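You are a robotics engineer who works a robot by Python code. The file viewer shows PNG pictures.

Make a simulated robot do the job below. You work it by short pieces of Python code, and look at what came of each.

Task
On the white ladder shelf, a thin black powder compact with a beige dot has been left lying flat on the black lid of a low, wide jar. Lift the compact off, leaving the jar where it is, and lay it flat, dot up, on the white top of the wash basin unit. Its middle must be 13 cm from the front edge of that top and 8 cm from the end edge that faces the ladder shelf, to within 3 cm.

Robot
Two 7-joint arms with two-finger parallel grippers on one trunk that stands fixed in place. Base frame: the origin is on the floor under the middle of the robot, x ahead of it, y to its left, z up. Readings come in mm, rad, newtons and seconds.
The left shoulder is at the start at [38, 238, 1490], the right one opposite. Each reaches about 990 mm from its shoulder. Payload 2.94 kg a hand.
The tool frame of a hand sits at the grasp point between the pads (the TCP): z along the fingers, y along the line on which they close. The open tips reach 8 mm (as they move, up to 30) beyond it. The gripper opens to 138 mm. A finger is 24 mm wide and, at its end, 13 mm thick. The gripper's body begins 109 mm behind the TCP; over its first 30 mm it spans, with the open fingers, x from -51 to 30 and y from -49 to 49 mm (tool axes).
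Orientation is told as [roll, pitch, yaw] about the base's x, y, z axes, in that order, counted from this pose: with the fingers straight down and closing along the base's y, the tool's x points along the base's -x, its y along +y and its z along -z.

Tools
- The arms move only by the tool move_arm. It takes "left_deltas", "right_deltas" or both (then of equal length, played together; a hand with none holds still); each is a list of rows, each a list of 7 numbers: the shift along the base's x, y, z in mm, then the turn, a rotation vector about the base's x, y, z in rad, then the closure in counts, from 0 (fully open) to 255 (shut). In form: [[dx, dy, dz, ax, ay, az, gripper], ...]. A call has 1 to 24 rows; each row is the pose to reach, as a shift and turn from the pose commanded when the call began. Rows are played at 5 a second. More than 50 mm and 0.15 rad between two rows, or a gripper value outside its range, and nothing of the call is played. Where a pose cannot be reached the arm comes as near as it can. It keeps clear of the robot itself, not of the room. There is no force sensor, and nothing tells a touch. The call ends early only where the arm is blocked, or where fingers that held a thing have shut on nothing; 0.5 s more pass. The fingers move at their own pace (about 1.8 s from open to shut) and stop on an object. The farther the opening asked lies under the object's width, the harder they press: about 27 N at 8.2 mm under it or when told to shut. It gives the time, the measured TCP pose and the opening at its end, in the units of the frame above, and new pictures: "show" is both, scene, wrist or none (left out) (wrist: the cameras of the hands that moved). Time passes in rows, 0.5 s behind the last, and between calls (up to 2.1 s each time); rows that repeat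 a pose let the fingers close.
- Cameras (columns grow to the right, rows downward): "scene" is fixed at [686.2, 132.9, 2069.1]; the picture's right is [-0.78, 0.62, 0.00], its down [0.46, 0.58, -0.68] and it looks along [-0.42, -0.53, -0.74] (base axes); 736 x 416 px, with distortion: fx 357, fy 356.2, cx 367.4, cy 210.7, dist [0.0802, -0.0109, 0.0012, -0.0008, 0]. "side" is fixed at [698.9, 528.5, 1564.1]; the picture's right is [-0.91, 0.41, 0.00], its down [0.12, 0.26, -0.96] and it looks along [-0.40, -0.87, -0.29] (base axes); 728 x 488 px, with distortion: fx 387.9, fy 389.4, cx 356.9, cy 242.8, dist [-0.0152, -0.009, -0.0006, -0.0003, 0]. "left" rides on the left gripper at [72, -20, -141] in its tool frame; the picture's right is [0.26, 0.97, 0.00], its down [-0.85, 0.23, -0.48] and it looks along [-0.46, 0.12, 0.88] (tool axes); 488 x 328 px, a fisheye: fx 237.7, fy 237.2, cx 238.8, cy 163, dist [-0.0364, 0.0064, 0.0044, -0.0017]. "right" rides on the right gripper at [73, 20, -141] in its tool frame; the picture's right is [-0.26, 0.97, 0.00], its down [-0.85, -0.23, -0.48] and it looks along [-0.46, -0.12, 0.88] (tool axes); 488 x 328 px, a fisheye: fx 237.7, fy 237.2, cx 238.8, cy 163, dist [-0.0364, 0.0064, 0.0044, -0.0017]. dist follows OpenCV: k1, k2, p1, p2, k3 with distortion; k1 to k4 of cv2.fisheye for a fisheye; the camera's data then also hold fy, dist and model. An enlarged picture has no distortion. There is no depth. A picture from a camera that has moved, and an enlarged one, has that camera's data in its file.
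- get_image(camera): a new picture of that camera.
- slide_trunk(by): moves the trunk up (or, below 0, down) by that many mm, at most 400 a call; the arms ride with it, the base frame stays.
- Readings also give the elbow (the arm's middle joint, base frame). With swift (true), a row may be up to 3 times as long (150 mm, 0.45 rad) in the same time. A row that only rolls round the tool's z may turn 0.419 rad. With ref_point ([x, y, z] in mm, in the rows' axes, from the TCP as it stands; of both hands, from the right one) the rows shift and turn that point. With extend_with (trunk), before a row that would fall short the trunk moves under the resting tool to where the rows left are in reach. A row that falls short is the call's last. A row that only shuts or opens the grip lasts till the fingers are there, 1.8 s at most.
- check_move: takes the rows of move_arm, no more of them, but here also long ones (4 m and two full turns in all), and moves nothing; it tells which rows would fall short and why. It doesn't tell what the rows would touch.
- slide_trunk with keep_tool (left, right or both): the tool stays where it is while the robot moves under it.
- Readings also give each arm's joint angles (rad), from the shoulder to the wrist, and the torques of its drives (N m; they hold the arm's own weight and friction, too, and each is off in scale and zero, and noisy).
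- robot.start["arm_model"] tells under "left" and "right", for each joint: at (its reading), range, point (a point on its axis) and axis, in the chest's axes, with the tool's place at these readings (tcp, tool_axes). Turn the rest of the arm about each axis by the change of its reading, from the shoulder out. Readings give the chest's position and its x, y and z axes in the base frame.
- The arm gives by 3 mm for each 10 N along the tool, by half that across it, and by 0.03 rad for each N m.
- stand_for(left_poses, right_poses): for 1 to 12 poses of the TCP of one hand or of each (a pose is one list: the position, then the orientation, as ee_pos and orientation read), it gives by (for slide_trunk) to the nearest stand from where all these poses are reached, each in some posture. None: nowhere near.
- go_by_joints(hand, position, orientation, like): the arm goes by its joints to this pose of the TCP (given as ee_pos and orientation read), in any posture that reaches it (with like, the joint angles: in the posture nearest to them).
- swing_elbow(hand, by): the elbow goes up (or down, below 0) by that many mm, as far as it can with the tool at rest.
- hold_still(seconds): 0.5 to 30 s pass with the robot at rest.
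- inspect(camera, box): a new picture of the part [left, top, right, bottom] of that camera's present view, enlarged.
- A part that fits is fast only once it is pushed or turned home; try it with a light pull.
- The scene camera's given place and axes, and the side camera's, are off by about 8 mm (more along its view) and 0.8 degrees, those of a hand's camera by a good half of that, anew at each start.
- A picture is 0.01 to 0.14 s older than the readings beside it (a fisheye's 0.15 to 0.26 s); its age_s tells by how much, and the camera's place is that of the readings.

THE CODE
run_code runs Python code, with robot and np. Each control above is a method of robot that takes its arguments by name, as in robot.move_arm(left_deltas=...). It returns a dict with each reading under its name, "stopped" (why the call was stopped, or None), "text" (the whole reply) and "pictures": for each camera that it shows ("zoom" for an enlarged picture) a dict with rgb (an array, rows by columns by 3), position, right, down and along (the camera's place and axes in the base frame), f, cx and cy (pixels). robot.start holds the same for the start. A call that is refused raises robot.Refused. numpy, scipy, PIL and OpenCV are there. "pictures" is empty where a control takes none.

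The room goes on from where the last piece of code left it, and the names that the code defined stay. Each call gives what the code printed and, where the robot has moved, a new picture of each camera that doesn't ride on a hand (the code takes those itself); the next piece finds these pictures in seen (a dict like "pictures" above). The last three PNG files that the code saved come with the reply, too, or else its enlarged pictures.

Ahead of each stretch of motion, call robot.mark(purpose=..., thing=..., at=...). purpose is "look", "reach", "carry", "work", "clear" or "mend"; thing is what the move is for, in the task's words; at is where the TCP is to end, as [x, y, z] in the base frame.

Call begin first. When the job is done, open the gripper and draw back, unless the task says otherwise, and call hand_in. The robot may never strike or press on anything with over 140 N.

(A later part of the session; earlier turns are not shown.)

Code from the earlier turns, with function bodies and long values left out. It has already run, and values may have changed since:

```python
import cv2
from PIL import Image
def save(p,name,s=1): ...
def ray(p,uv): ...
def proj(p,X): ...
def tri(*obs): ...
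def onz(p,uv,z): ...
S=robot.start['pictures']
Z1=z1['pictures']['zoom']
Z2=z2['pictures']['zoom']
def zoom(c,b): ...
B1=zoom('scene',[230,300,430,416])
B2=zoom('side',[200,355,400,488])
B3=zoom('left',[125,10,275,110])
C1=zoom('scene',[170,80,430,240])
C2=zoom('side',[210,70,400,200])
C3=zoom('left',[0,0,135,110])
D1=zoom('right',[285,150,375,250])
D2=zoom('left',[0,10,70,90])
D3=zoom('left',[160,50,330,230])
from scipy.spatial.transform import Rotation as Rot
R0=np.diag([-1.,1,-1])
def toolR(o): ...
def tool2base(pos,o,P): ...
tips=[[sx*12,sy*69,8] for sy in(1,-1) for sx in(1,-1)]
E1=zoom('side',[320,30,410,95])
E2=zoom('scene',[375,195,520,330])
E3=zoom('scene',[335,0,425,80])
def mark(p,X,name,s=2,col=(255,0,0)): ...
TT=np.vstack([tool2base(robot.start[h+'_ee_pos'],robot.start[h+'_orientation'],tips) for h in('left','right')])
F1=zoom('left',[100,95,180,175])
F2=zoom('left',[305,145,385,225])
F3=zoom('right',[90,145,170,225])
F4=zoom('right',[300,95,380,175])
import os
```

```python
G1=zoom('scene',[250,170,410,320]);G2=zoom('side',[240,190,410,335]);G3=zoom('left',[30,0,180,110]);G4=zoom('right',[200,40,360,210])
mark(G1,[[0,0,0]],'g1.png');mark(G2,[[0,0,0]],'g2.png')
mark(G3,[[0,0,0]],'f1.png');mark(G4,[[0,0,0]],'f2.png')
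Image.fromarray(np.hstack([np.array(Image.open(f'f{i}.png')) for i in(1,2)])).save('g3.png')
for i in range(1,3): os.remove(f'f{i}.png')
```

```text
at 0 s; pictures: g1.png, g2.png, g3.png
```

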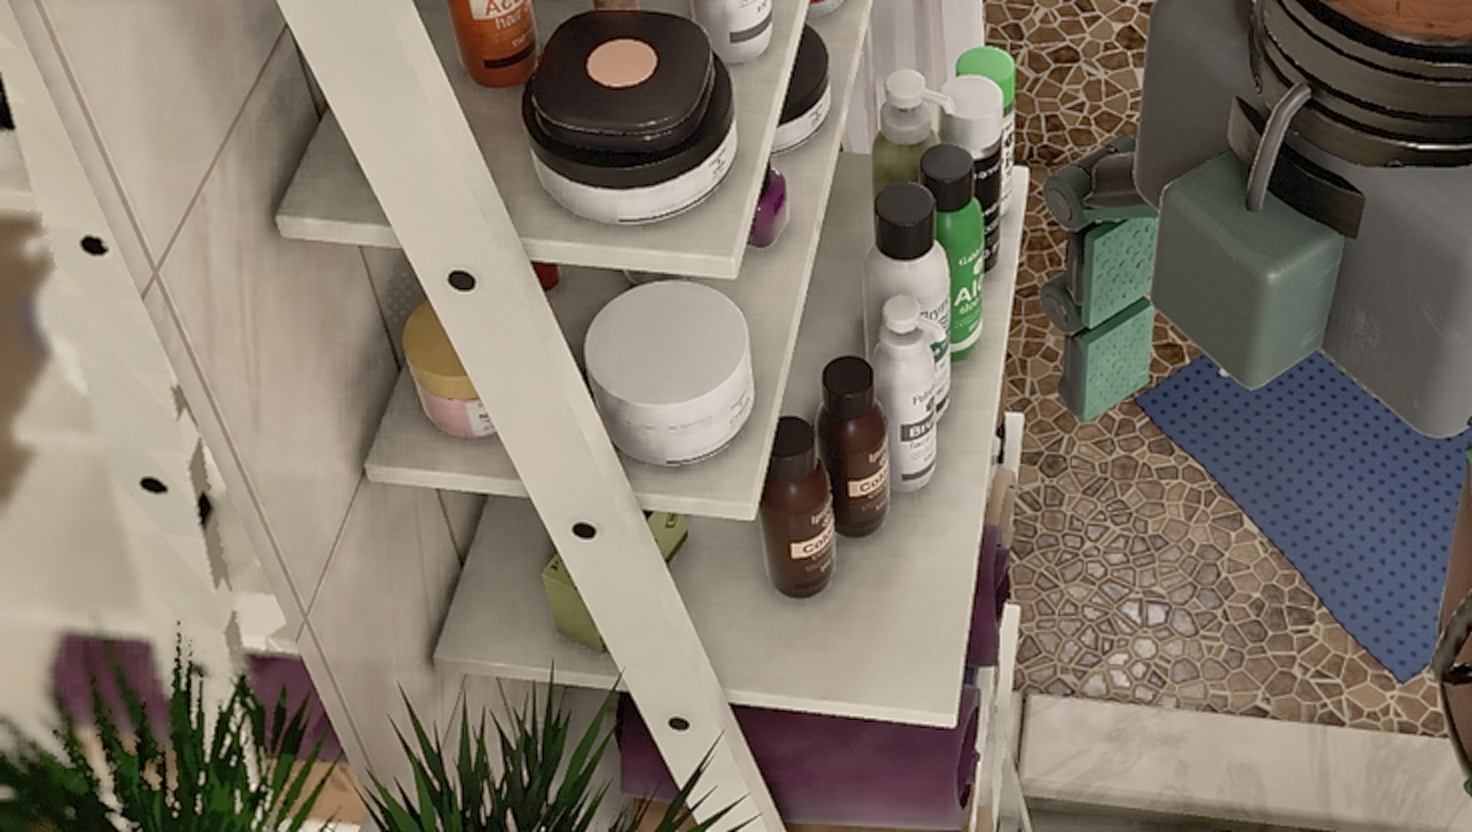

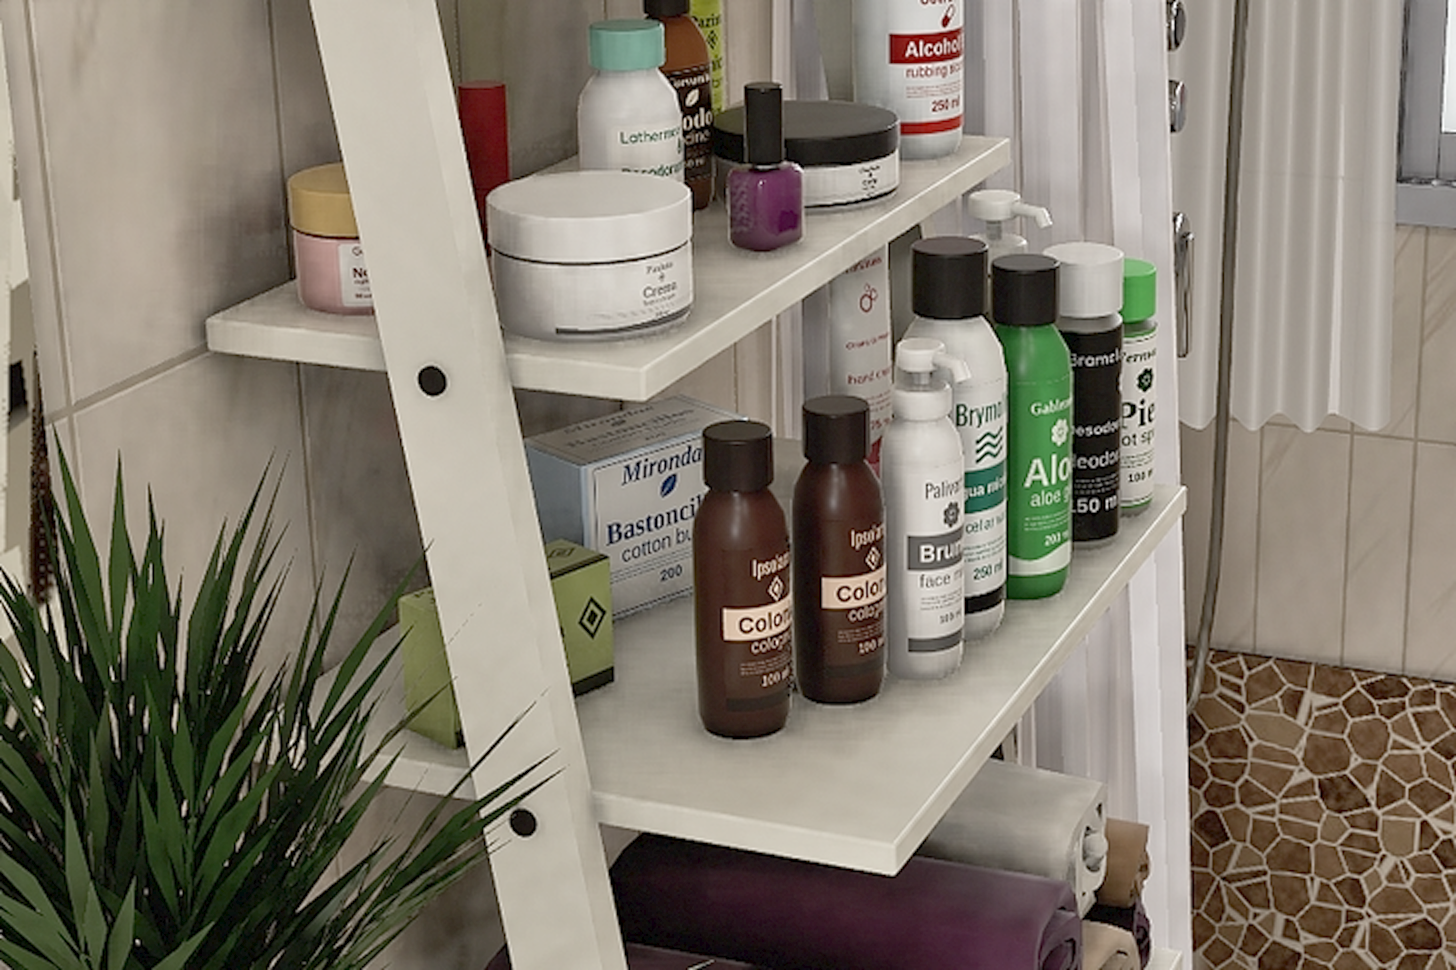

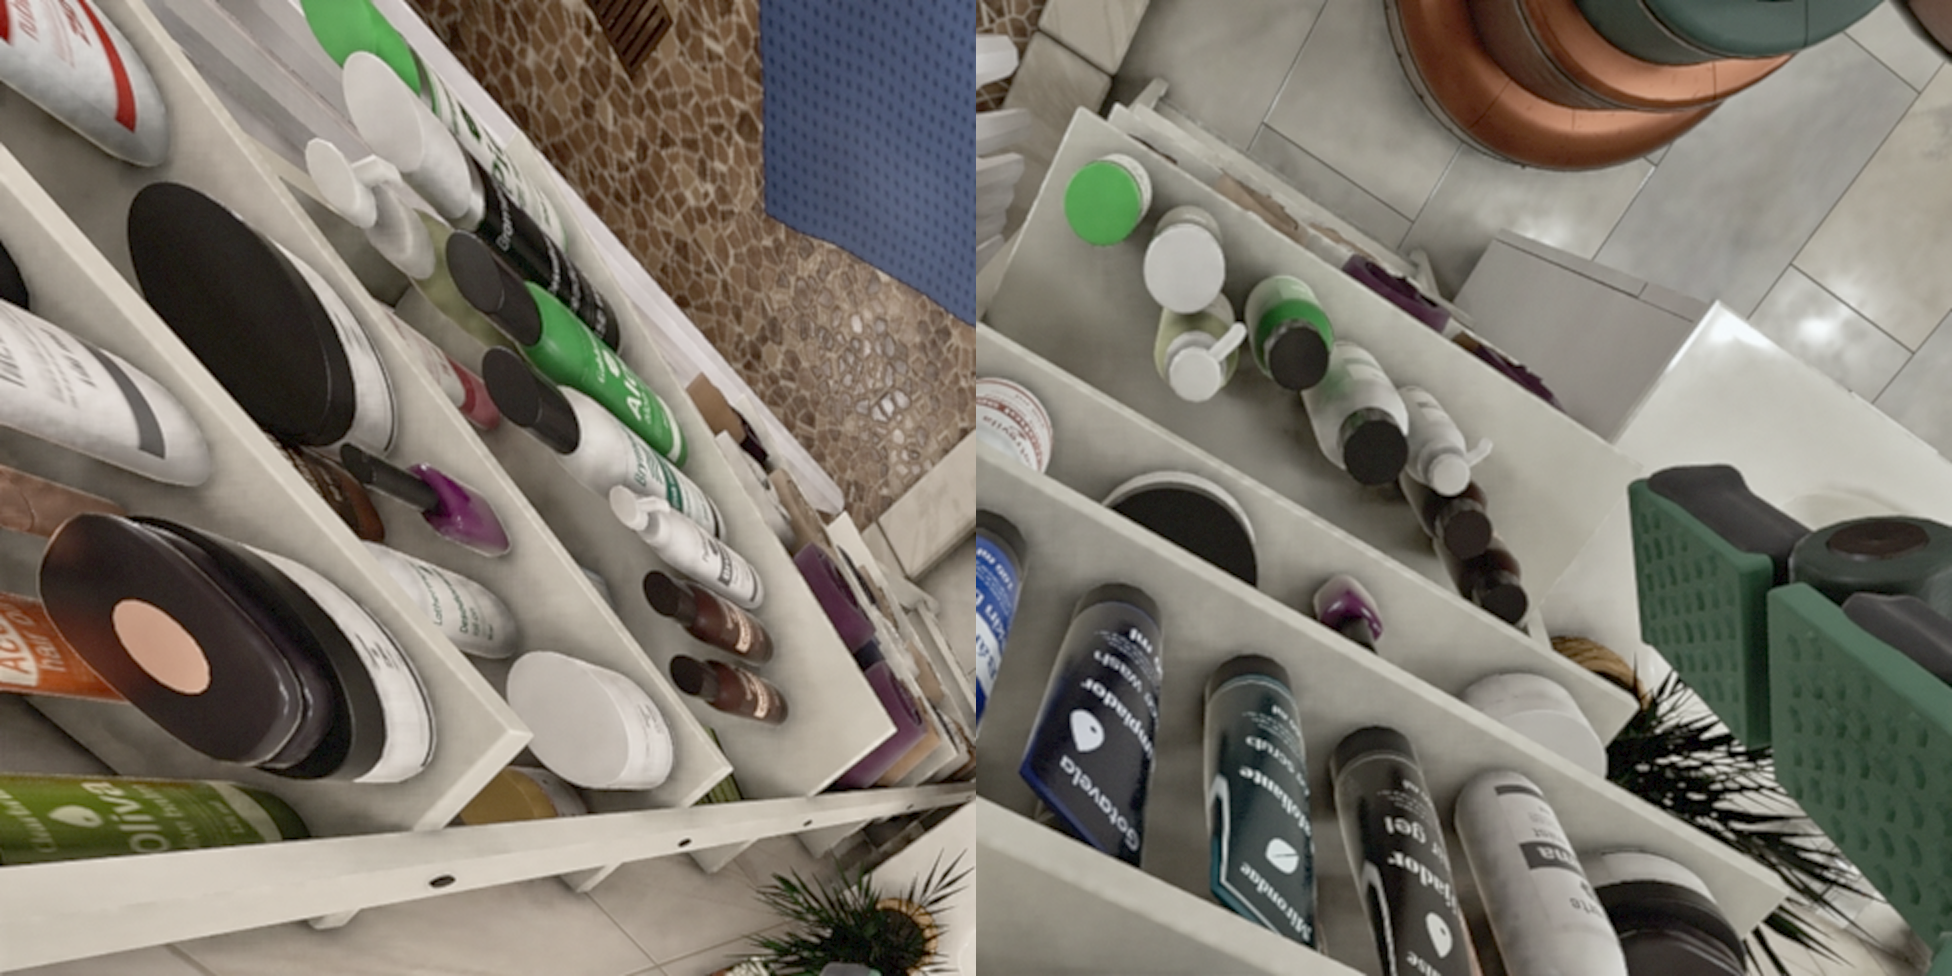

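```python
from scipy.optimize import least_squares
for c,L in dict(scene=[Z1,B1,C1,E2,E3,G1,S['scene']],side=[Z2,B2,C2,E1,G2,S['side']],left=[B3,C3,D2,D3,F1,F2,G3,S['left']],right=[D1,F3,F4,G4,S['right']]).items():
    for p in L: p['cam']=c
h=lambda x,y,off=0:((x-off+.5)/2-.5,(y+.5)/2-.5)
O=976
LM={
'dot':[(Z1,(341,162)),(Z2,(337,193)),(G3,h(161,646))],
'sc':[(Z1,(448,347)),(Z2,(411,372)),(G3,h(512,733))],
'scb':[(Z1,(448,364)),(Z2,(411,408)),(G3,h(532,738)),(G4,h(1790,890,O))],
'sc2b':[(G1,h(754,520)),(G2,h(644,402)),(G3,h(733,769)),(G4,h(1641,705,O))],
'sc3b':[(G1,h(956,727)),(G2,h(895,876)),(G3,h(896,732))],
'sc3far':[(G1,h(1029,167)),(G2,h(1186,487)),(G4,h(1080,107,O))],
'screw':[(G1,h(461,280)),(C2,(220,394)),(G3,h(442,881))],
'screw2':[(G1,h(583,530)),(G2,h(432,380)),(G3,h(685,843))],
'screw3':[(G1,h(678,723)),(G2,h(522,822)),(G3,h(808,823))],
'screwup':[(C1,(229,192)),(C2,(157,85))],
'cap1':[(G1,h(793,434)),(G2,h(737,431)),(G3,h(686,675)),(G4,h(1501,603,O))],
'cap2':[(G1,h(848,374)),(G2,h(836,404)),(G3,h(660,593)),(G4,h(1467,533,O))],
'cap3':[(G1,h(905,203)),(G2,h(950,244)),(G3,h(512,388)),(G4,h(1374,454,O))],
'cap4':[(G1,h(946,162)),(G2,h(1026,261)),(G3,h(474,272)),(G4,h(1298,361,O))],
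'cap5':[(G1,h(971,95)),(G2,h(1083,250)),(G3,h(381,112)),(G4,h(1184,273,O))],
'pump':[(G1,h(901,309)),(G2,h(920,344)),(G3,h(625,507)),(G4,h(1448,477,O))],
'pump2':[(G1,h(905,83)),(G2,h(994,195)),(G3,h(330,175)),(G4,h(1195,376,O))],
'basin':[(B1,(642,211)),(B2,(683,237)),(B3,(321,169)),(G4,h(1718,301,O))],
'back':[(C1,(227,334)),(C2,(128,375))],
'uc':[(C1,(409,181)),(C2,(363,69))],
'ufar':[(E3,h(421,565)),(C2,(592,107)),(F3,h(330,77))],
'sfar':[(C1,(509,94)),(C2,(601,332)),(S['right'],h(333,187))],
'mat':[(E2,h(460,289)),(G3,h(766,213))],
}
# tips: index -> obs
TIP={2:[(E1,h(478,793)),(E2,h(477,268)),(F1,h(606,272))],3:[(E1,h(276,787)),(E2,h(408,315)),(F1,h(582,598))],
1:[(E1,h(859,645)),(E2,h(829,724)),(F2,h(1169,453,O))],0:[(F2,h(1305,200,O))],
6:[(E1,h(814,779)),(E3,h(515,451)),(F3,h(613,238))],7:[(E1,h(708,777)),(E3,h(433,477)),(F3,h(753,483))],
5:[(E1,h(1040,703)),(E3,h(816,693)),(F4,h(1245,635,O))],4:[(F4,h(1217,321,O))]}
CAMS=['scene','side','left','right']
def corr(p,e):
    A=np.stack([p['right'],p['down'],p['along']],1).astype(float)
    U,_,Vt=np.linalg.svd(A);A=U@Vt
    q=dict(p);q['position']=np.array(p['position'])+A@e[:3]
    A=A@Rot.from_rotvec(e[3:]).as_matrix()
    q['right'],q['down'],q['along']=A.T
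    return q
def angres(p,uv,X):
    o,r=ray(p,uv);d=X-o;d=d/np.linalg.norm(d);return np.cross(r,d)
def BA(LM,extra=None):
    names=list(LM)
    x0=np.r_[np.zeros(24),[12,69,8],np.concatenate([tri(*LM[n])[0] for n in names])]
    def f(x,detail=False):
        E=dict(zip(CAMS,x[:24].reshape(4,6)));tw,to,tz=x[24:27];P=x[27:].reshape(-1,3)
        r=[];D={}
        for c in CAMS:
            k=1 if c in('scene','side') else .55
            r+=list(E[c][:3]/(np.array([5,5,8])*k))+list(E[c][3:]/(0.009*k))
        r+=[(tw-12)/.5,(to-69)/.7,(tz-8)/.7]
        for n,X in zip(names,P):
            for p,uv in LM[n]:
                a=angres(corr(p,E[p['cam']]),uv,X)/0.001;r+=list(a);D.setdefault(n,[]).append(round(float(np.linalg.norm(a)),1))
        tp=[[sx*tw,sy*to,tz] for sy in(1,-1) for sx in(1,-1)]
        T=np.vstack([tool2base(robot.start[hh+'_ee_pos'],robot.start[hh+'_orientation'],tp) for hh in('left','right')])
        for i in TIP:
            for p,uv in TIP[i]:
                a=angres(corr(p,E[p['cam']]),uv,T[i])/(0.0015 if p['cam'] in('scene','side') else 0.003);r+=list(a);D.setdefault(i,[]).append(round(float(np.linalg.norm(a)),1))
        return (D if detail else np.array(r))
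    s=least_squares(f,x0,loss='soft_l1',f_scale=2,x_scale='jac')
    return dict(zip(CAMS,s.x[:24].reshape(4,6))),s.x[24:27],dict(zip(names,s.x[27:].reshape(-1,3))),f(s.x,True)
E,tp,P,D=BA(LM)
np.set_printoptions(suppress=True,precision=4)
print(E,tp)
for n in P: print(n,P[n].round(1),D[n])
print({i:D[i] for i in TIP})
```

```text
{'scene': array([ 1.7984,  2.1985,  5.9571,  0.0108, -0.0052, -0.0042]), 'side': array([ 0.2098,  2.53  ,  2.9377, -0.0055,  0.0045,  0.0027]), 'left': array([-1.8928,  4.2013,  6.5096,  0.0043, -0.0006,  0.001 ]), 'right': array([ 6.415 ,  0.2948,  3.6204, -0.001 ,  0.0025, -0.0032])} [12.0187 69.2142  7.8071]
dot [ 405.7 -442.4 1500.9] [0.3, 0.3, 0.2]
sc [ 406.9 -363.1 1446.5] [0.8, 1.0, 0.8]
scb [ 408.2 -362.4 1436.9] [0.9, 3.7, 0.7, 2.8]
sc2b [ 410.4 -366.5 1257.4] [0.7, 3.0, 2.1, 2.3]
sc3b [ 339.  -299.  1072.3] [0.7, 0.7, 0.9]
sc3far [  36.8 -600.2 1085.6] [0.5, 0.3, 0.2]
screw [ 500.3 -431.1 1438.3] [0.6, 0.6, 0.6]
screw2 [ 479.7 -411.5 1259. ] [0.9, 0.4, 0.8]
screw3 [ 458.6 -392.4 1076.9] [0.6, 0.7, 1.0]
screwup [ 522.  -451.9 1628.9] [0.0, 0.0]
cap1 [ 350.4 -427.6 1214.1] [1.7, 1.5, 2.0, 1.9]
cap2 [ 301.5 -441.1 1215.7] [0.5, 0.6, 0.8, 1.4]
cap3 [ 227.8 -486.7 1265.9] [0.5, 0.9, 0.5, 0.5]
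cap4 [ 177.1 -513.4 1246.7] [0.7, 0.5, 0.7, 0.6]
cap5 [ 123.7 -558.2 1235.8] [0.7, 0.7, 0.5, 0.6]
pump [ 260.  -448.2 1233.9] [0.4, 1.3, 0.7, 0.5]
pump2 [ 167.8 -564.5 1266.4] [0.6, 0.5, 1.0, 0.7]
basin [ 297.1 -158.4  853.3] [0.6, 0.6, 1.7, 1.0]
back [ 546.6 -505.8 1445.7] [0.3, 0.3]
uc [ 413.1 -371.9 1635.9] [0.1, 0.2]
ufar [ 113.6 -671.9 1636.8] [0.5, 0.4, 0.1]
sfar [ 104.6 -665.7 1445.3] [1.3, 0.9, 0.7]
mat [-513.6 -994.5    5.4] [0.2, 0.2]
{2: [0.4, 1.0, 0.3], 3: [0.6, 0.7, 0.3], 1: [0.8, 0.7, 0.3], 0: [0.0], 6: [0.3, 0.4, 0.4], 7: [0.6, 0.4, 0.5], 5: [0.7, 0.9, 0.4], 4: [0.7]}
at 0 s; pictures: none, as the robot has not moved
```

```python
def cc(p): return corr(p,E[p['cam']])
ang=np.arctan2(*(P['sc']-P['sfar'])[[1,0]]);print(np.degrees(ang),np.degrees(np.arctan2(*(P['uc']-P['ufar'])[[1,0]])))
U=np.array([1,-1,0])/2**.5;V=np.array([1,1,0])/2**.5;W=np.array([0,0,1.]);M=np.stack([U,V,W])
uvz=lambda X:(np.array(X)@M.T).round(1)
xyz=lambda X:np.array(X,float)@M
for n in P: print(n,uvz(P[n]))
def rect(p,z,u0,u1,v0,v1,s=6,g=10,gam=.5):
    # picture: up = +u, left = +v
    us=np.arange(u1,u0,-1/s);vs=np.arange(v1,v0,-1/s)
    VV,UU=np.meshgrid(vs,us);X=xyz(np.stack([UU,VV,np.full_like(UU,z)],-1).reshape(-1,3))
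    q=proj(p,X).reshape(*UU.shape,2).astype(np.float32)
    im=cv2.remap(np.ascontiguousarray(p['rgb']),q[...,0],q[...,1],cv2.INTER_CUBIC)
    im=(255*(im/255.)**gam).astype(np.uint8);ov=im.copy()
    for u in range(int(np.ceil(u0/g)*g),int(u1),g):
        y=int(round((u1-u)*s));cv2.line(ov,(0,y),(im.shape[1],y),(0,255,255),1);cv2.putText(im,str(u),(0,y-2),0,.4,(255,0,0),1)
    for v in range(int(np.ceil(v0/g)*g),int(v1),g):
        x=int(round((v1-v)*s));cv2.line(ov,(x,0),(x,im.shape[0]),(0,255,255),1);cv2.putText(im,str(v),(x+2,12),0,.4,(255,0,0),1)
    return cv2.addWeighted(im,.75,ov,.25,0)
save(np.hstack([rect(cc(Z1),1497,530,680,-110,50),rect(cc(D2),1497,530,680,-110,50)]),'rect.png')
mark(cc(Z2),[P['dot']],'z2.png');mark(cc(Z1),[P['dot']],'z1.png')
```

```text
45.02548255829582 45.04452986821072
dot [ 599.7  -25.9 1500.9]
sc [ 544.5   31.  1446.5]
scb [ 544.9   32.4 1436.9]
sc2b [ 549.4   31.1 1257.4]
sc3b [ 451.1   28.3 1072.3]
sc3far [ 450.4 -398.4 1085.6]
screw [ 658.6   49.  1438.3]
screw2 [ 630.2   48.3 1259. ]
screw3 [ 601.8   46.8 1076.9]
screwup [ 688.6   49.6 1628.9]
cap1 [ 550.1  -54.6 1214.1]
cap2 [ 525.   -98.7 1215.7]
cap3 [ 505.2 -183.1 1265.9]
cap4 [ 488.2 -237.8 1246.7]
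cap5 [ 482.2 -307.2 1235.8]
pump [ 500.8 -133.1 1233.9]
pump2 [ 517.8 -280.5 1266.4]
basin [322.1  98.1 853.3]
back [ 744.2   28.9 1445.7]
uc [ 555.1   29.1 1635.9]
ufar [ 555.4 -394.8 1636.8]
sfar [ 544.7 -396.7 1445.3]
mat [  340.  -1066.3     5.4]
at 0 s; pictures: rect.png, z2.png, z1.png
```

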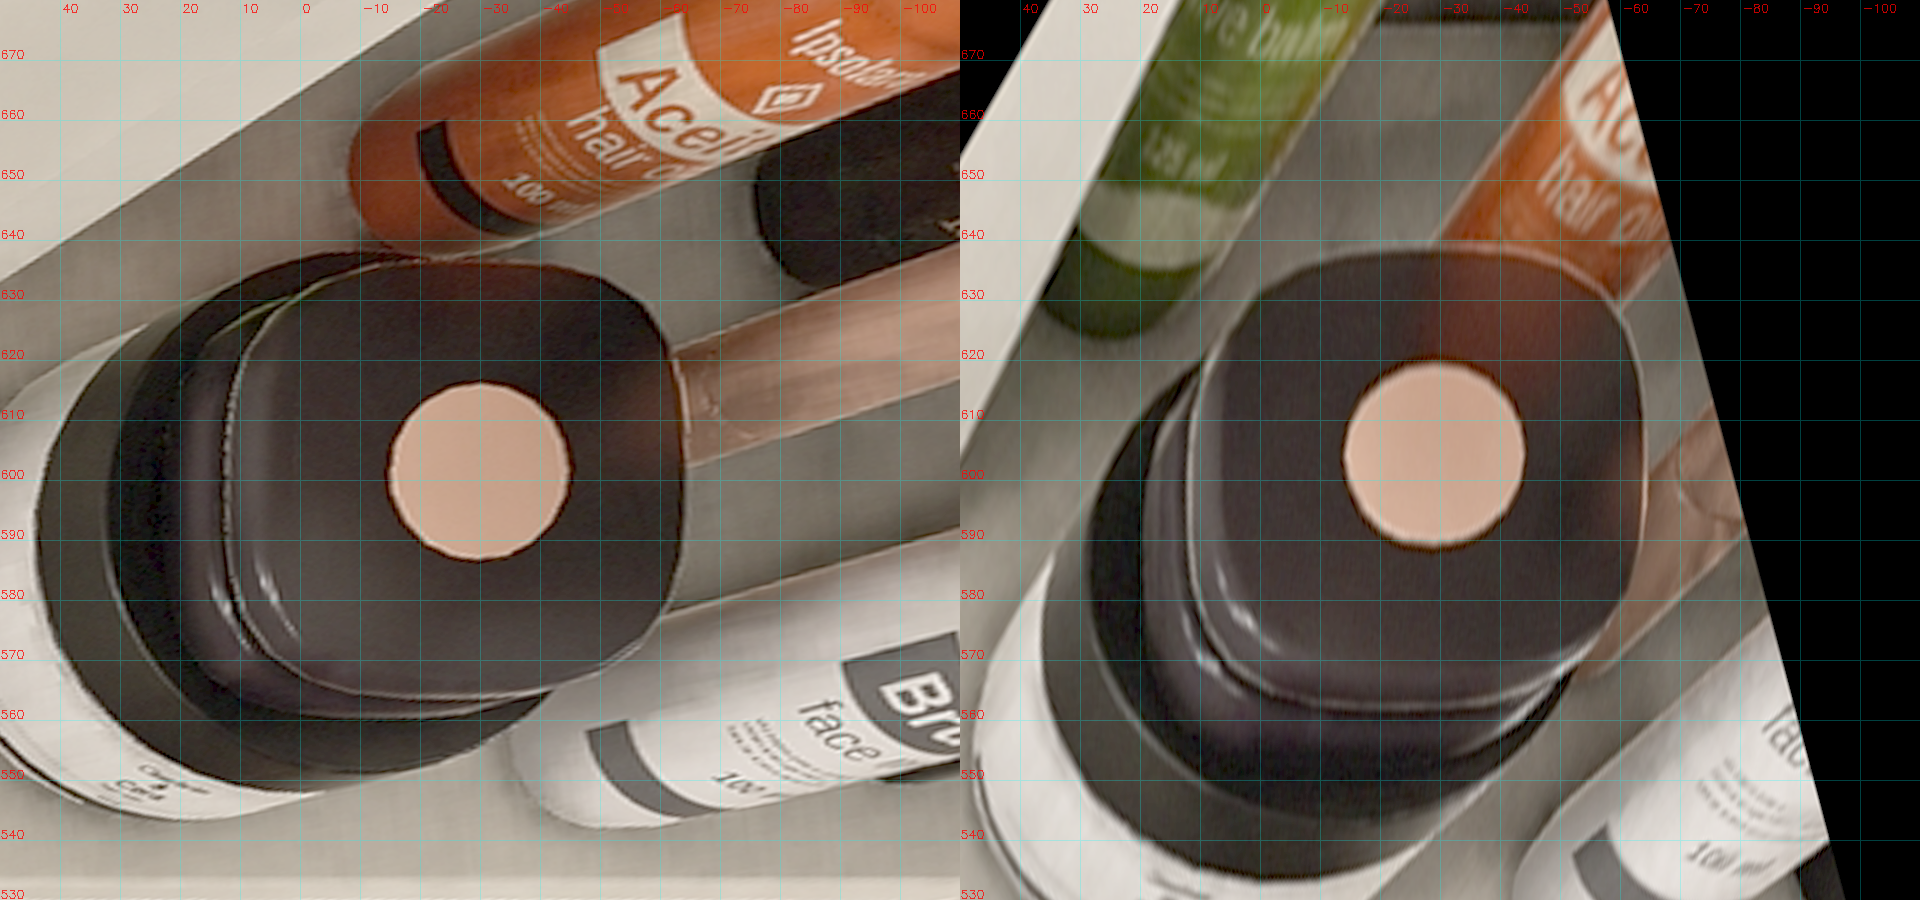

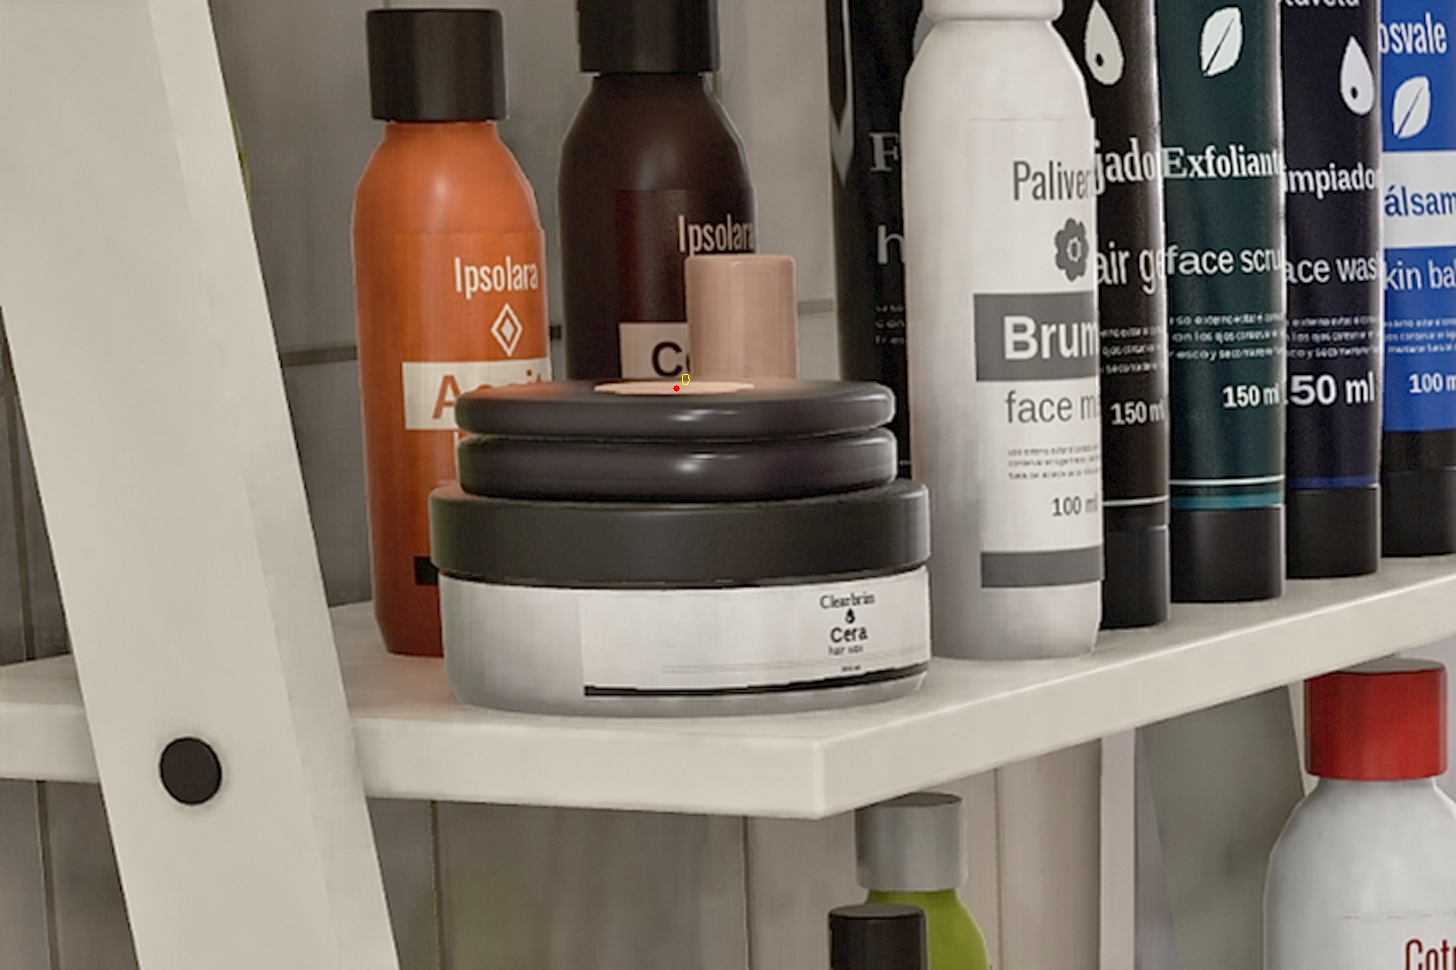

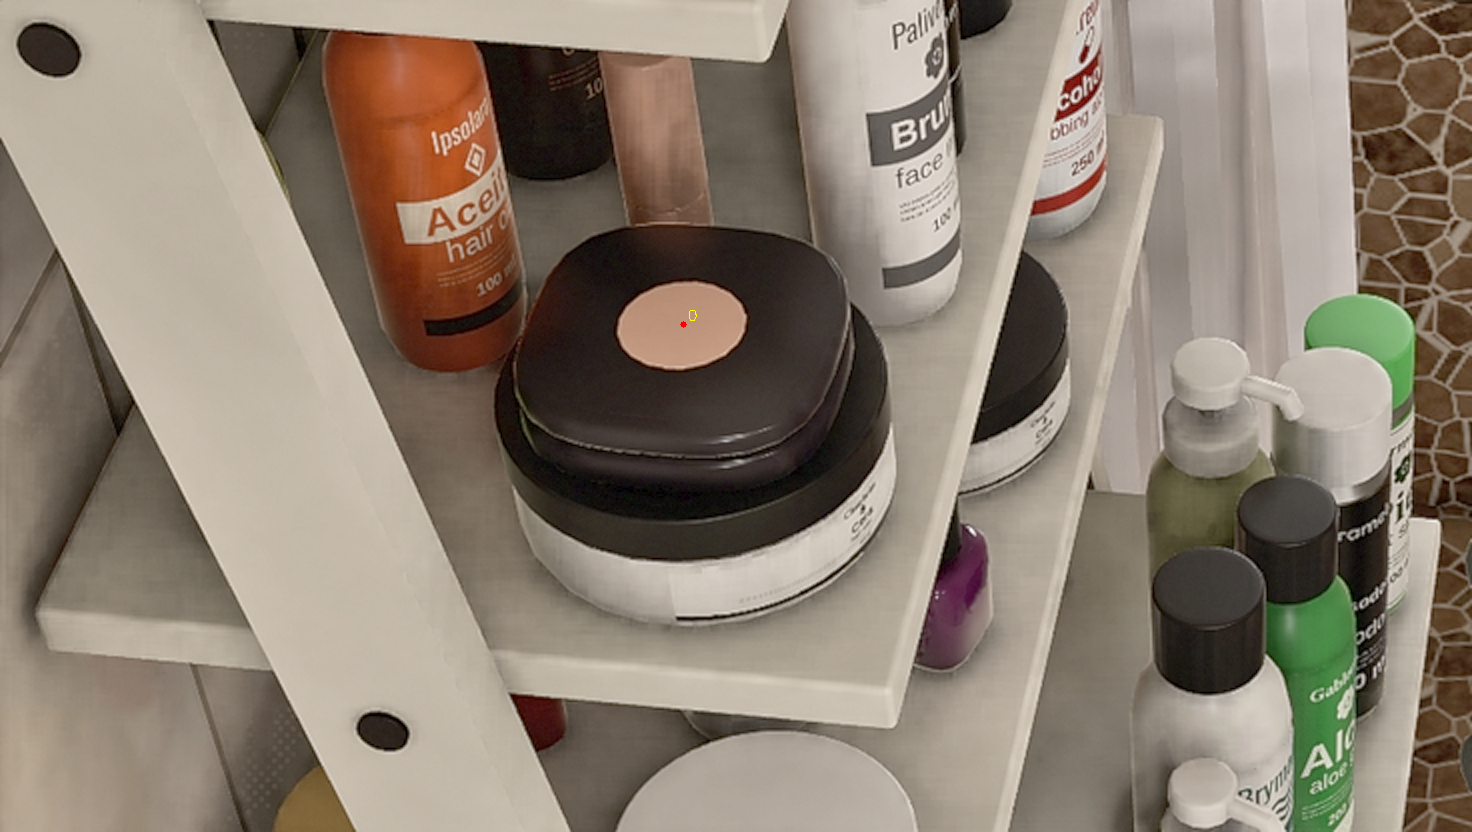

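```python
def circ(u,v,z,r,n=2,rot=0,N=72):
    t=np.linspace(0,2*np.pi,N+1);c,s=np.cos(t),np.sin(t);rr=r/(abs(c)**n+abs(s)**n)**(1/n)
    return xyz(np.stack([u+rr*np.cos(t+rot),v+rr*np.sin(t+rot),np.full_like(t,z)],1))
def overlay(p,curves,name=None,s=2,gam=.55):
    im=cv2.resize(np.ascontiguousarray(p['rgb']),None,fx=s,fy=s,interpolation=cv2.INTER_CUBIC)
    im=(255*(im/255.)**gam).astype(np.uint8)
    cols=[(255,0,0),(0,255,0),(0,255,255),(255,255,0),(255,0,255)]
    for i,C in enumerate(curves):
        q=(proj(p,C)+.5)*s-.5
        if abs(q).max()<1e5: cv2.polylines(im,[np.round(q*8).astype(np.int32)],False,cols[i%5],1,cv2.LINE_AA,3)
    if name: Image.fromarray(im).save(name)
    return im
print('lipstick top',uvz(tri((cc(Z2),h(740,259)),(cc(Z1),h(646,42)))[0]))
print('bruma pump',uvz(tri((cc(C2),(435,147)),(cc(D1),(161,358)))[0]),tri((cc(C2),(435,147)),(cc(D1),(161,358)))[1])
print('bruma nozzle',uvz(tri((cc(C2),(459,152)),(cc(D1),(217,322)))[0]))
print('bruma base',uvz(onz(cc(Z1),h(890,280),1447)))
print('orange base',uvz(onz(cc(Z1),h(455,322),1447)))
cur=[circ(599.7,-25.9,1495.5,37,3,-.03),circ(599.7,-25.9,1486,37,3,-.03),circ(599,-26,1481,44),circ(599,-26,1467,45),circ(599,-26,1446,41),
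 circ(574,-103,1450,18.5),circ(574,-103,1540,18.5),circ(630,-104,1520,10.5),circ(680,-77,1450,18.5),circ(680,-77,1530,18.5)]
overlay(cc(Z1),cur,'z1.png');overlay(cc(Z2),cur,'z2.png');save(np.hstack([overlay(cc(D2),cur),overlay(cc(D1),cur)]),'d.png')
```

```text
lipstick top [ 624.2 -100.3 1520.6]
bruma pump [ 570.7 -107.7 1594.2] [2.0, 2.0]
bruma nozzle [ 549.8 -100.3 1591.1]
bruma base [ 572.3 -105.9 1447. ]
orange base [ 675.9  -77.4 1447. ]
at 0 s; pictures: z1.png, z2.png, d.png
```

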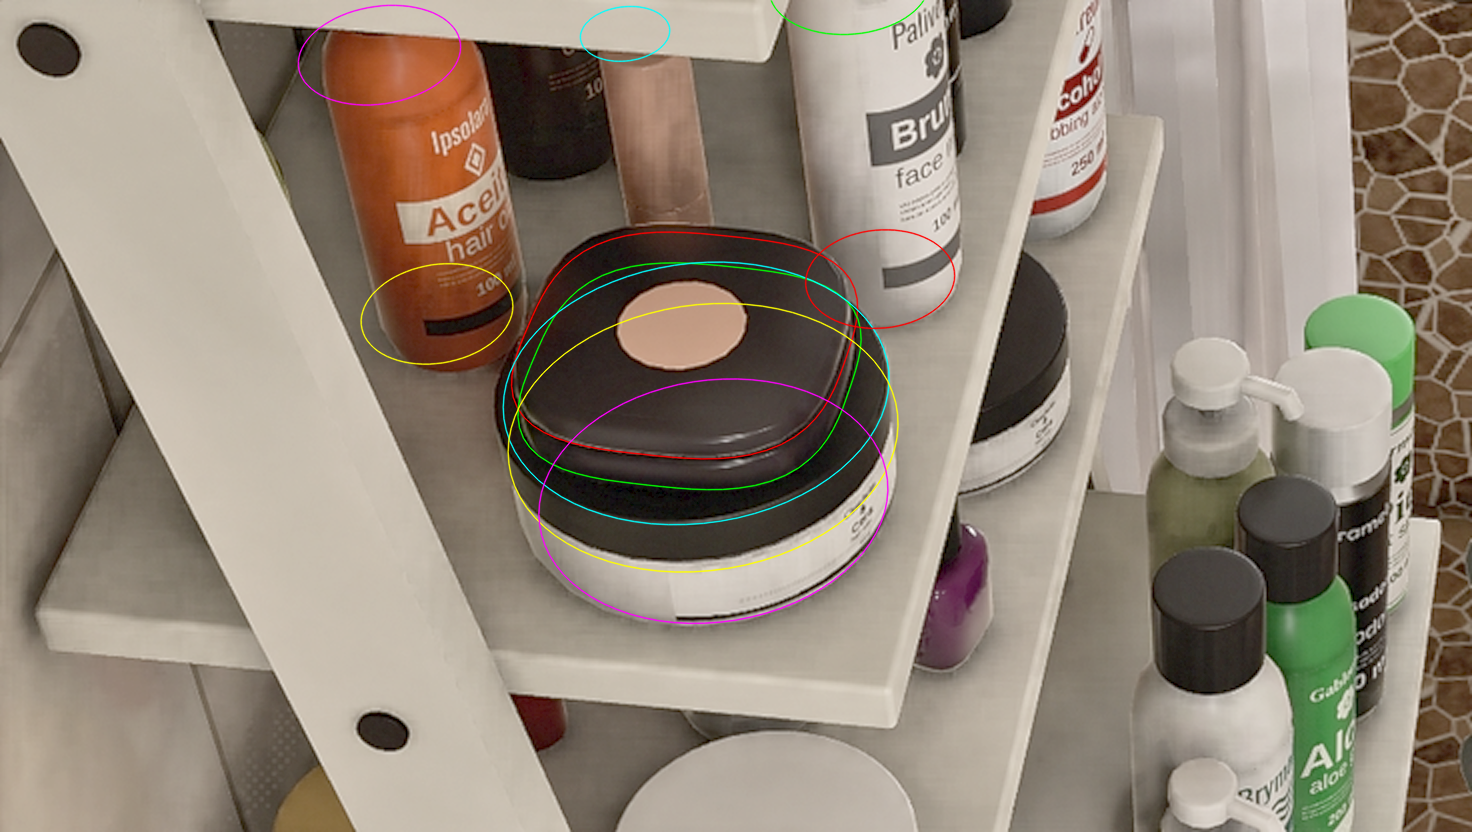

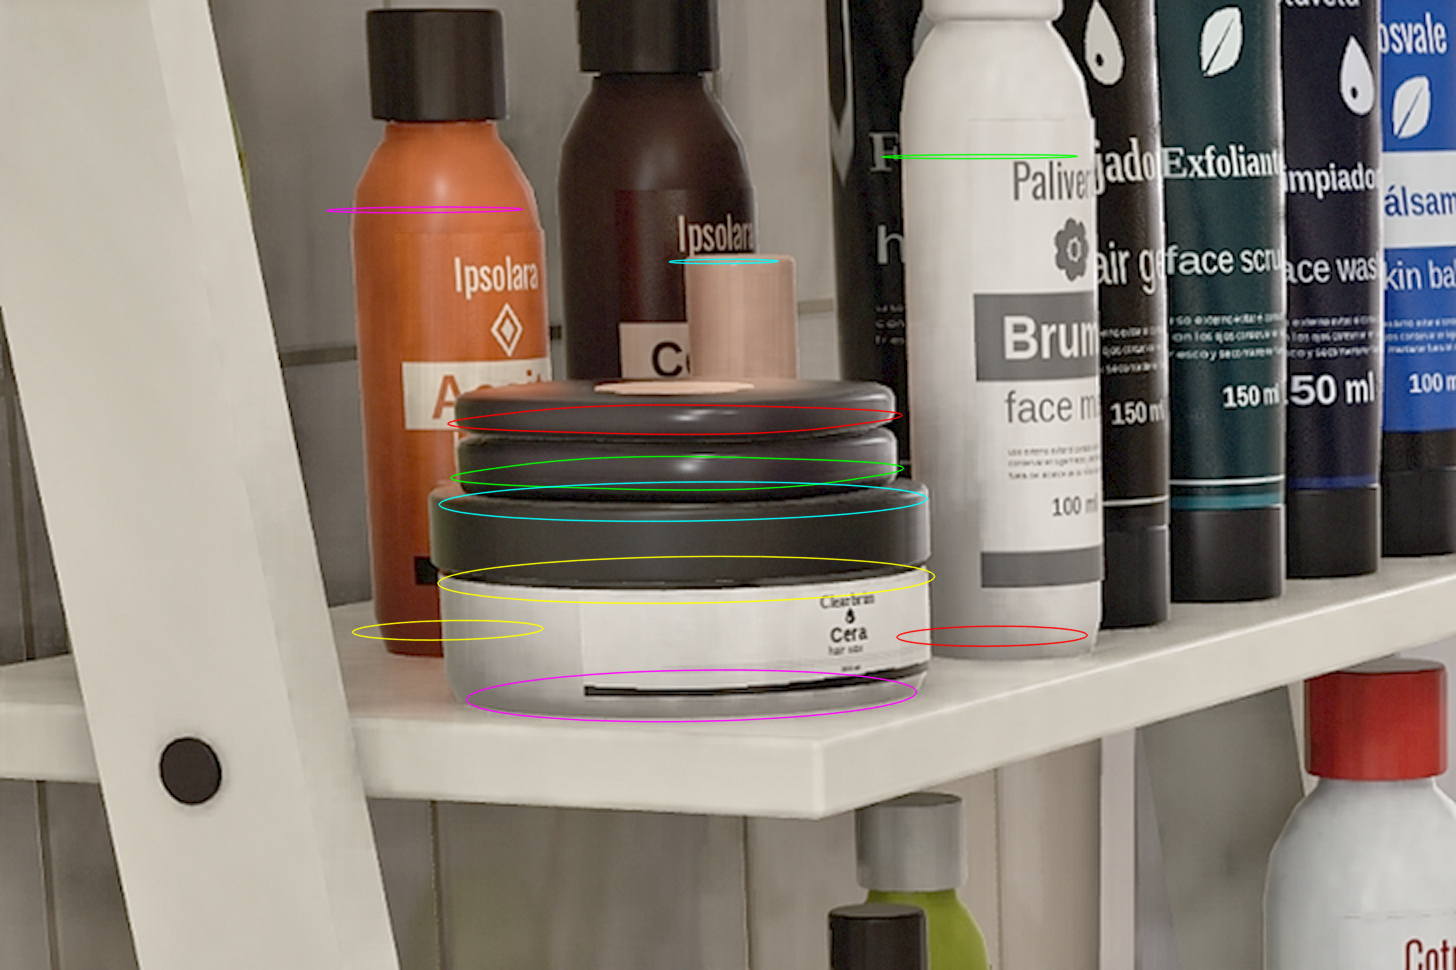

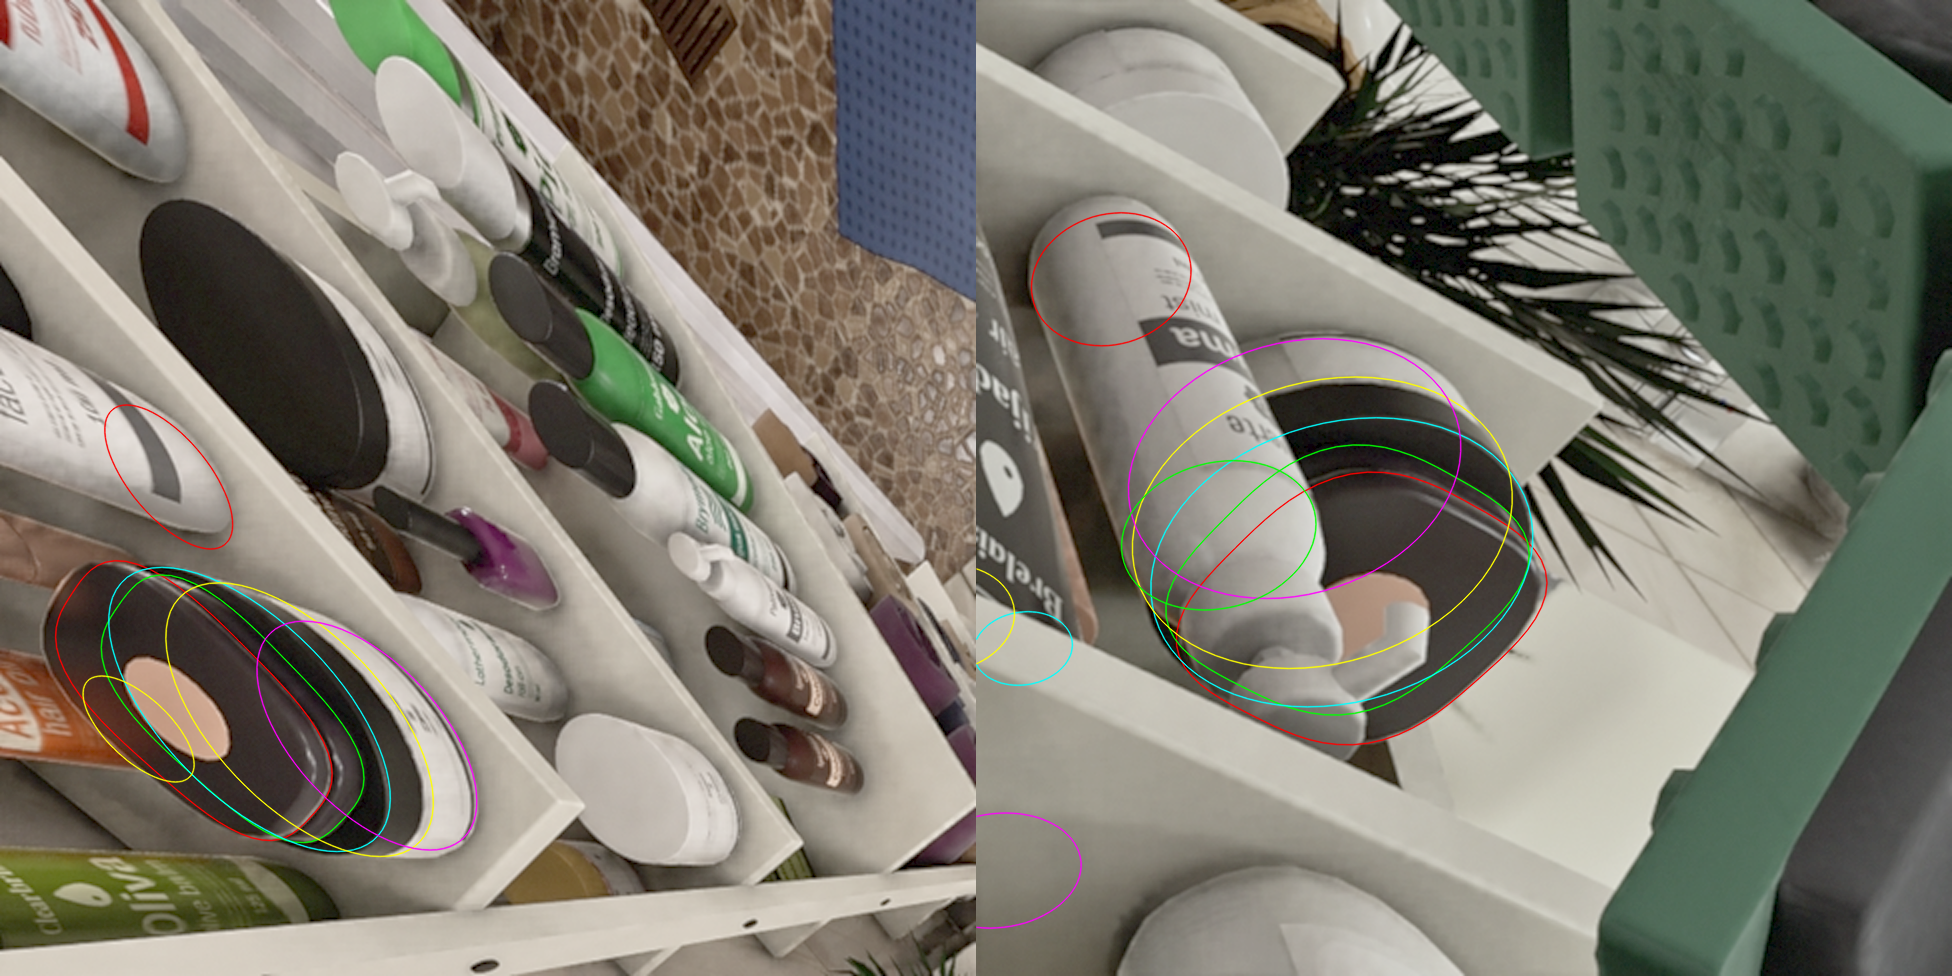

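```python
def b2t(X,pos,o): return ((np.array(X)-np.array(pos))@toolR(o)).round(1)
p0,o0=robot.start['left_ee_pos'],robot.start['left_orientation']
def T3(*obs): 
    X,e=tri(*[(cc(p),uv) for p,uv in obs]);return X,e
for n,ob in dict(k1=[(E1,h(217,433)),(E2,h(372,189))],k2=[(E1,h(203,30)),(E2,h(374,73))],k1b=[(E1,h(921,152)),(E2,h(906,686))],pad1=[(E1,h(274,457)),(E2,h(407,217))],pad2=[(E1,h(271,398)),(E2,h(411,208))],pad2top=[(E1,h(265,49)),(E2,h(412,96))]).items():
    X,e=T3(*ob);print(n,b2t(X,p0,o0),e)
def onplane(p,uv,n,d):
    o,r=ray(cc(p),uv);n=np.array(n,float);return o+r*(d-o@n)/(r@n)
for uv in [(1615,445),(1864,580),(1740,505),(1700,455),(1790,600)]:
    print('knuckle rim',b2t(onplane(F2,h(*uv,O),[1,0,0],p0[0]-13),p0,o0))
for uv in [(492,55),(610,155),(590,280),(478,185)]:
    print('green box',b2t(onplane(E2,h(*uv),[1,0,0],p0[0]+51),p0,o0))
# rail
for uv in [(200,0),(280,370),(352,720)]: print('rail inner front',uvz(onplane(Z2,h(*uv),V,30)))
for uv in [(225,420),(290,760)]: print('rail outer front',uvz(onplane(Z2,h(*uv),V,46)))
for uv in [(200,0),(495,655)]: print('rail inner front scene',uvz(onplane(Z1,h(*uv),V,30)))
print('green tube',uvz(onz(cc(D2),h(275,880),1447)))
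print('talc base',uvz(onz(cc(C1),(343,145),1637)))
# basin edges
for p,uvs in ((B1,[(642,211),(632,410),(400,181),(550,199)]),(B2,[(683,237),(590,480),(262,126),(450,176)]),(B3,[(321,169),(110,315),(480,470)]),(D3,[(399,380)])):
    print([uvz(onz(cc(p),uv,852)).tolist() for uv in uvs])
print('bowl rim',[uvz(onz(cc(B2),uv,852)).tolist() for uv in [(220,300),(340,330),(450,368)]],[uvz(onz(cc(B3),uv,852)).tolist() for uv in [(330,326),(270,350),(228,382)]])
print('pot',uvz(onz(cc(B2),(178,225),852)))
H1=zoom('side',[170,240,340,430]);H2=zoom('scene',[230,280,380,416]);H3=zoom('left',[95,40,215,160])
```

```text
k1 [-13.6 -83.2 -29.6] [0.2, 0.2]
k2 [-14.2 -84.1 -69.5] [0.4, 0.4]
k1b [-14.   82.5 -29.9] [0.8, 0.8]
pad1 [-10.8 -73.5 -26.1] [0.1, 0.1]
pad2 [-11.6 -71.7 -31.7] [0.0, 0.0]
pad2top [-10.2 -75.5 -66.5] [0.2, 0.2]
knuckle rim [ 12.8  76.6 -24.2]
knuckle rim [ 12.8  87.2 -34.5]
knuckle rim [ 12.8  82.7 -28.4]
knuckle rim [ 12.8  83.6 -22.6]
knuckle rim [ 12.8  79.1 -39.2]
green box [ -51.   -15.2 -154.3]
green box [ -51.    14.2 -154.1]
green box [ -51.    14.8 -121. ]
green box [ -51.   -14.9 -119.9]
rail inner front [ 658.4   30.  1567.8]
rail inner front [ 647.1   30.  1506.2]
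rail inner front [ 636.9   30.  1446.1]
rail outer front [ 648.7   46.  1498.6]
rail outer front [ 640.1   46.  1440.8]
rail inner front scene [ 666.1   30.  1627.1]
rail inner front scene [ 636.7   30.  1446. ]
green tube [ 699.2  -21.2 1447. ]
talc base [ 615.4   -8.1 1637. ]
[[322.4, 96.9, 852.0], [322.3, 261.3, 852.0], [546.0, 96.7, 852.0], [406.7, 96.2, 852.0]]
[[322.7, 95.7, 852.0], [320.9, 294.9, 852.0], [661.5, 95.1, 852.0], [500.8, 95.9, 852.0]]
[[321.7, 99.5, 852.0], [676.4, 96.6, 852.0], [316.9, 568.2, 852.0]]
[[323.1, 940.5, 852.0]]
bowl rim [[592.7, 255.0, 852.0], [506.4, 249.6, 852.0], [427.9, 252.2, 852.0]] [[411.7, 265.1, 852.0], [505.4, 249.1, 852.0], [586.1, 255.3, 852.0]]
pot [659.2 207.1 852. ]
at 0 s; pictures: 024_zoom.png, 025_zoom.png, 026_zoom.png
```

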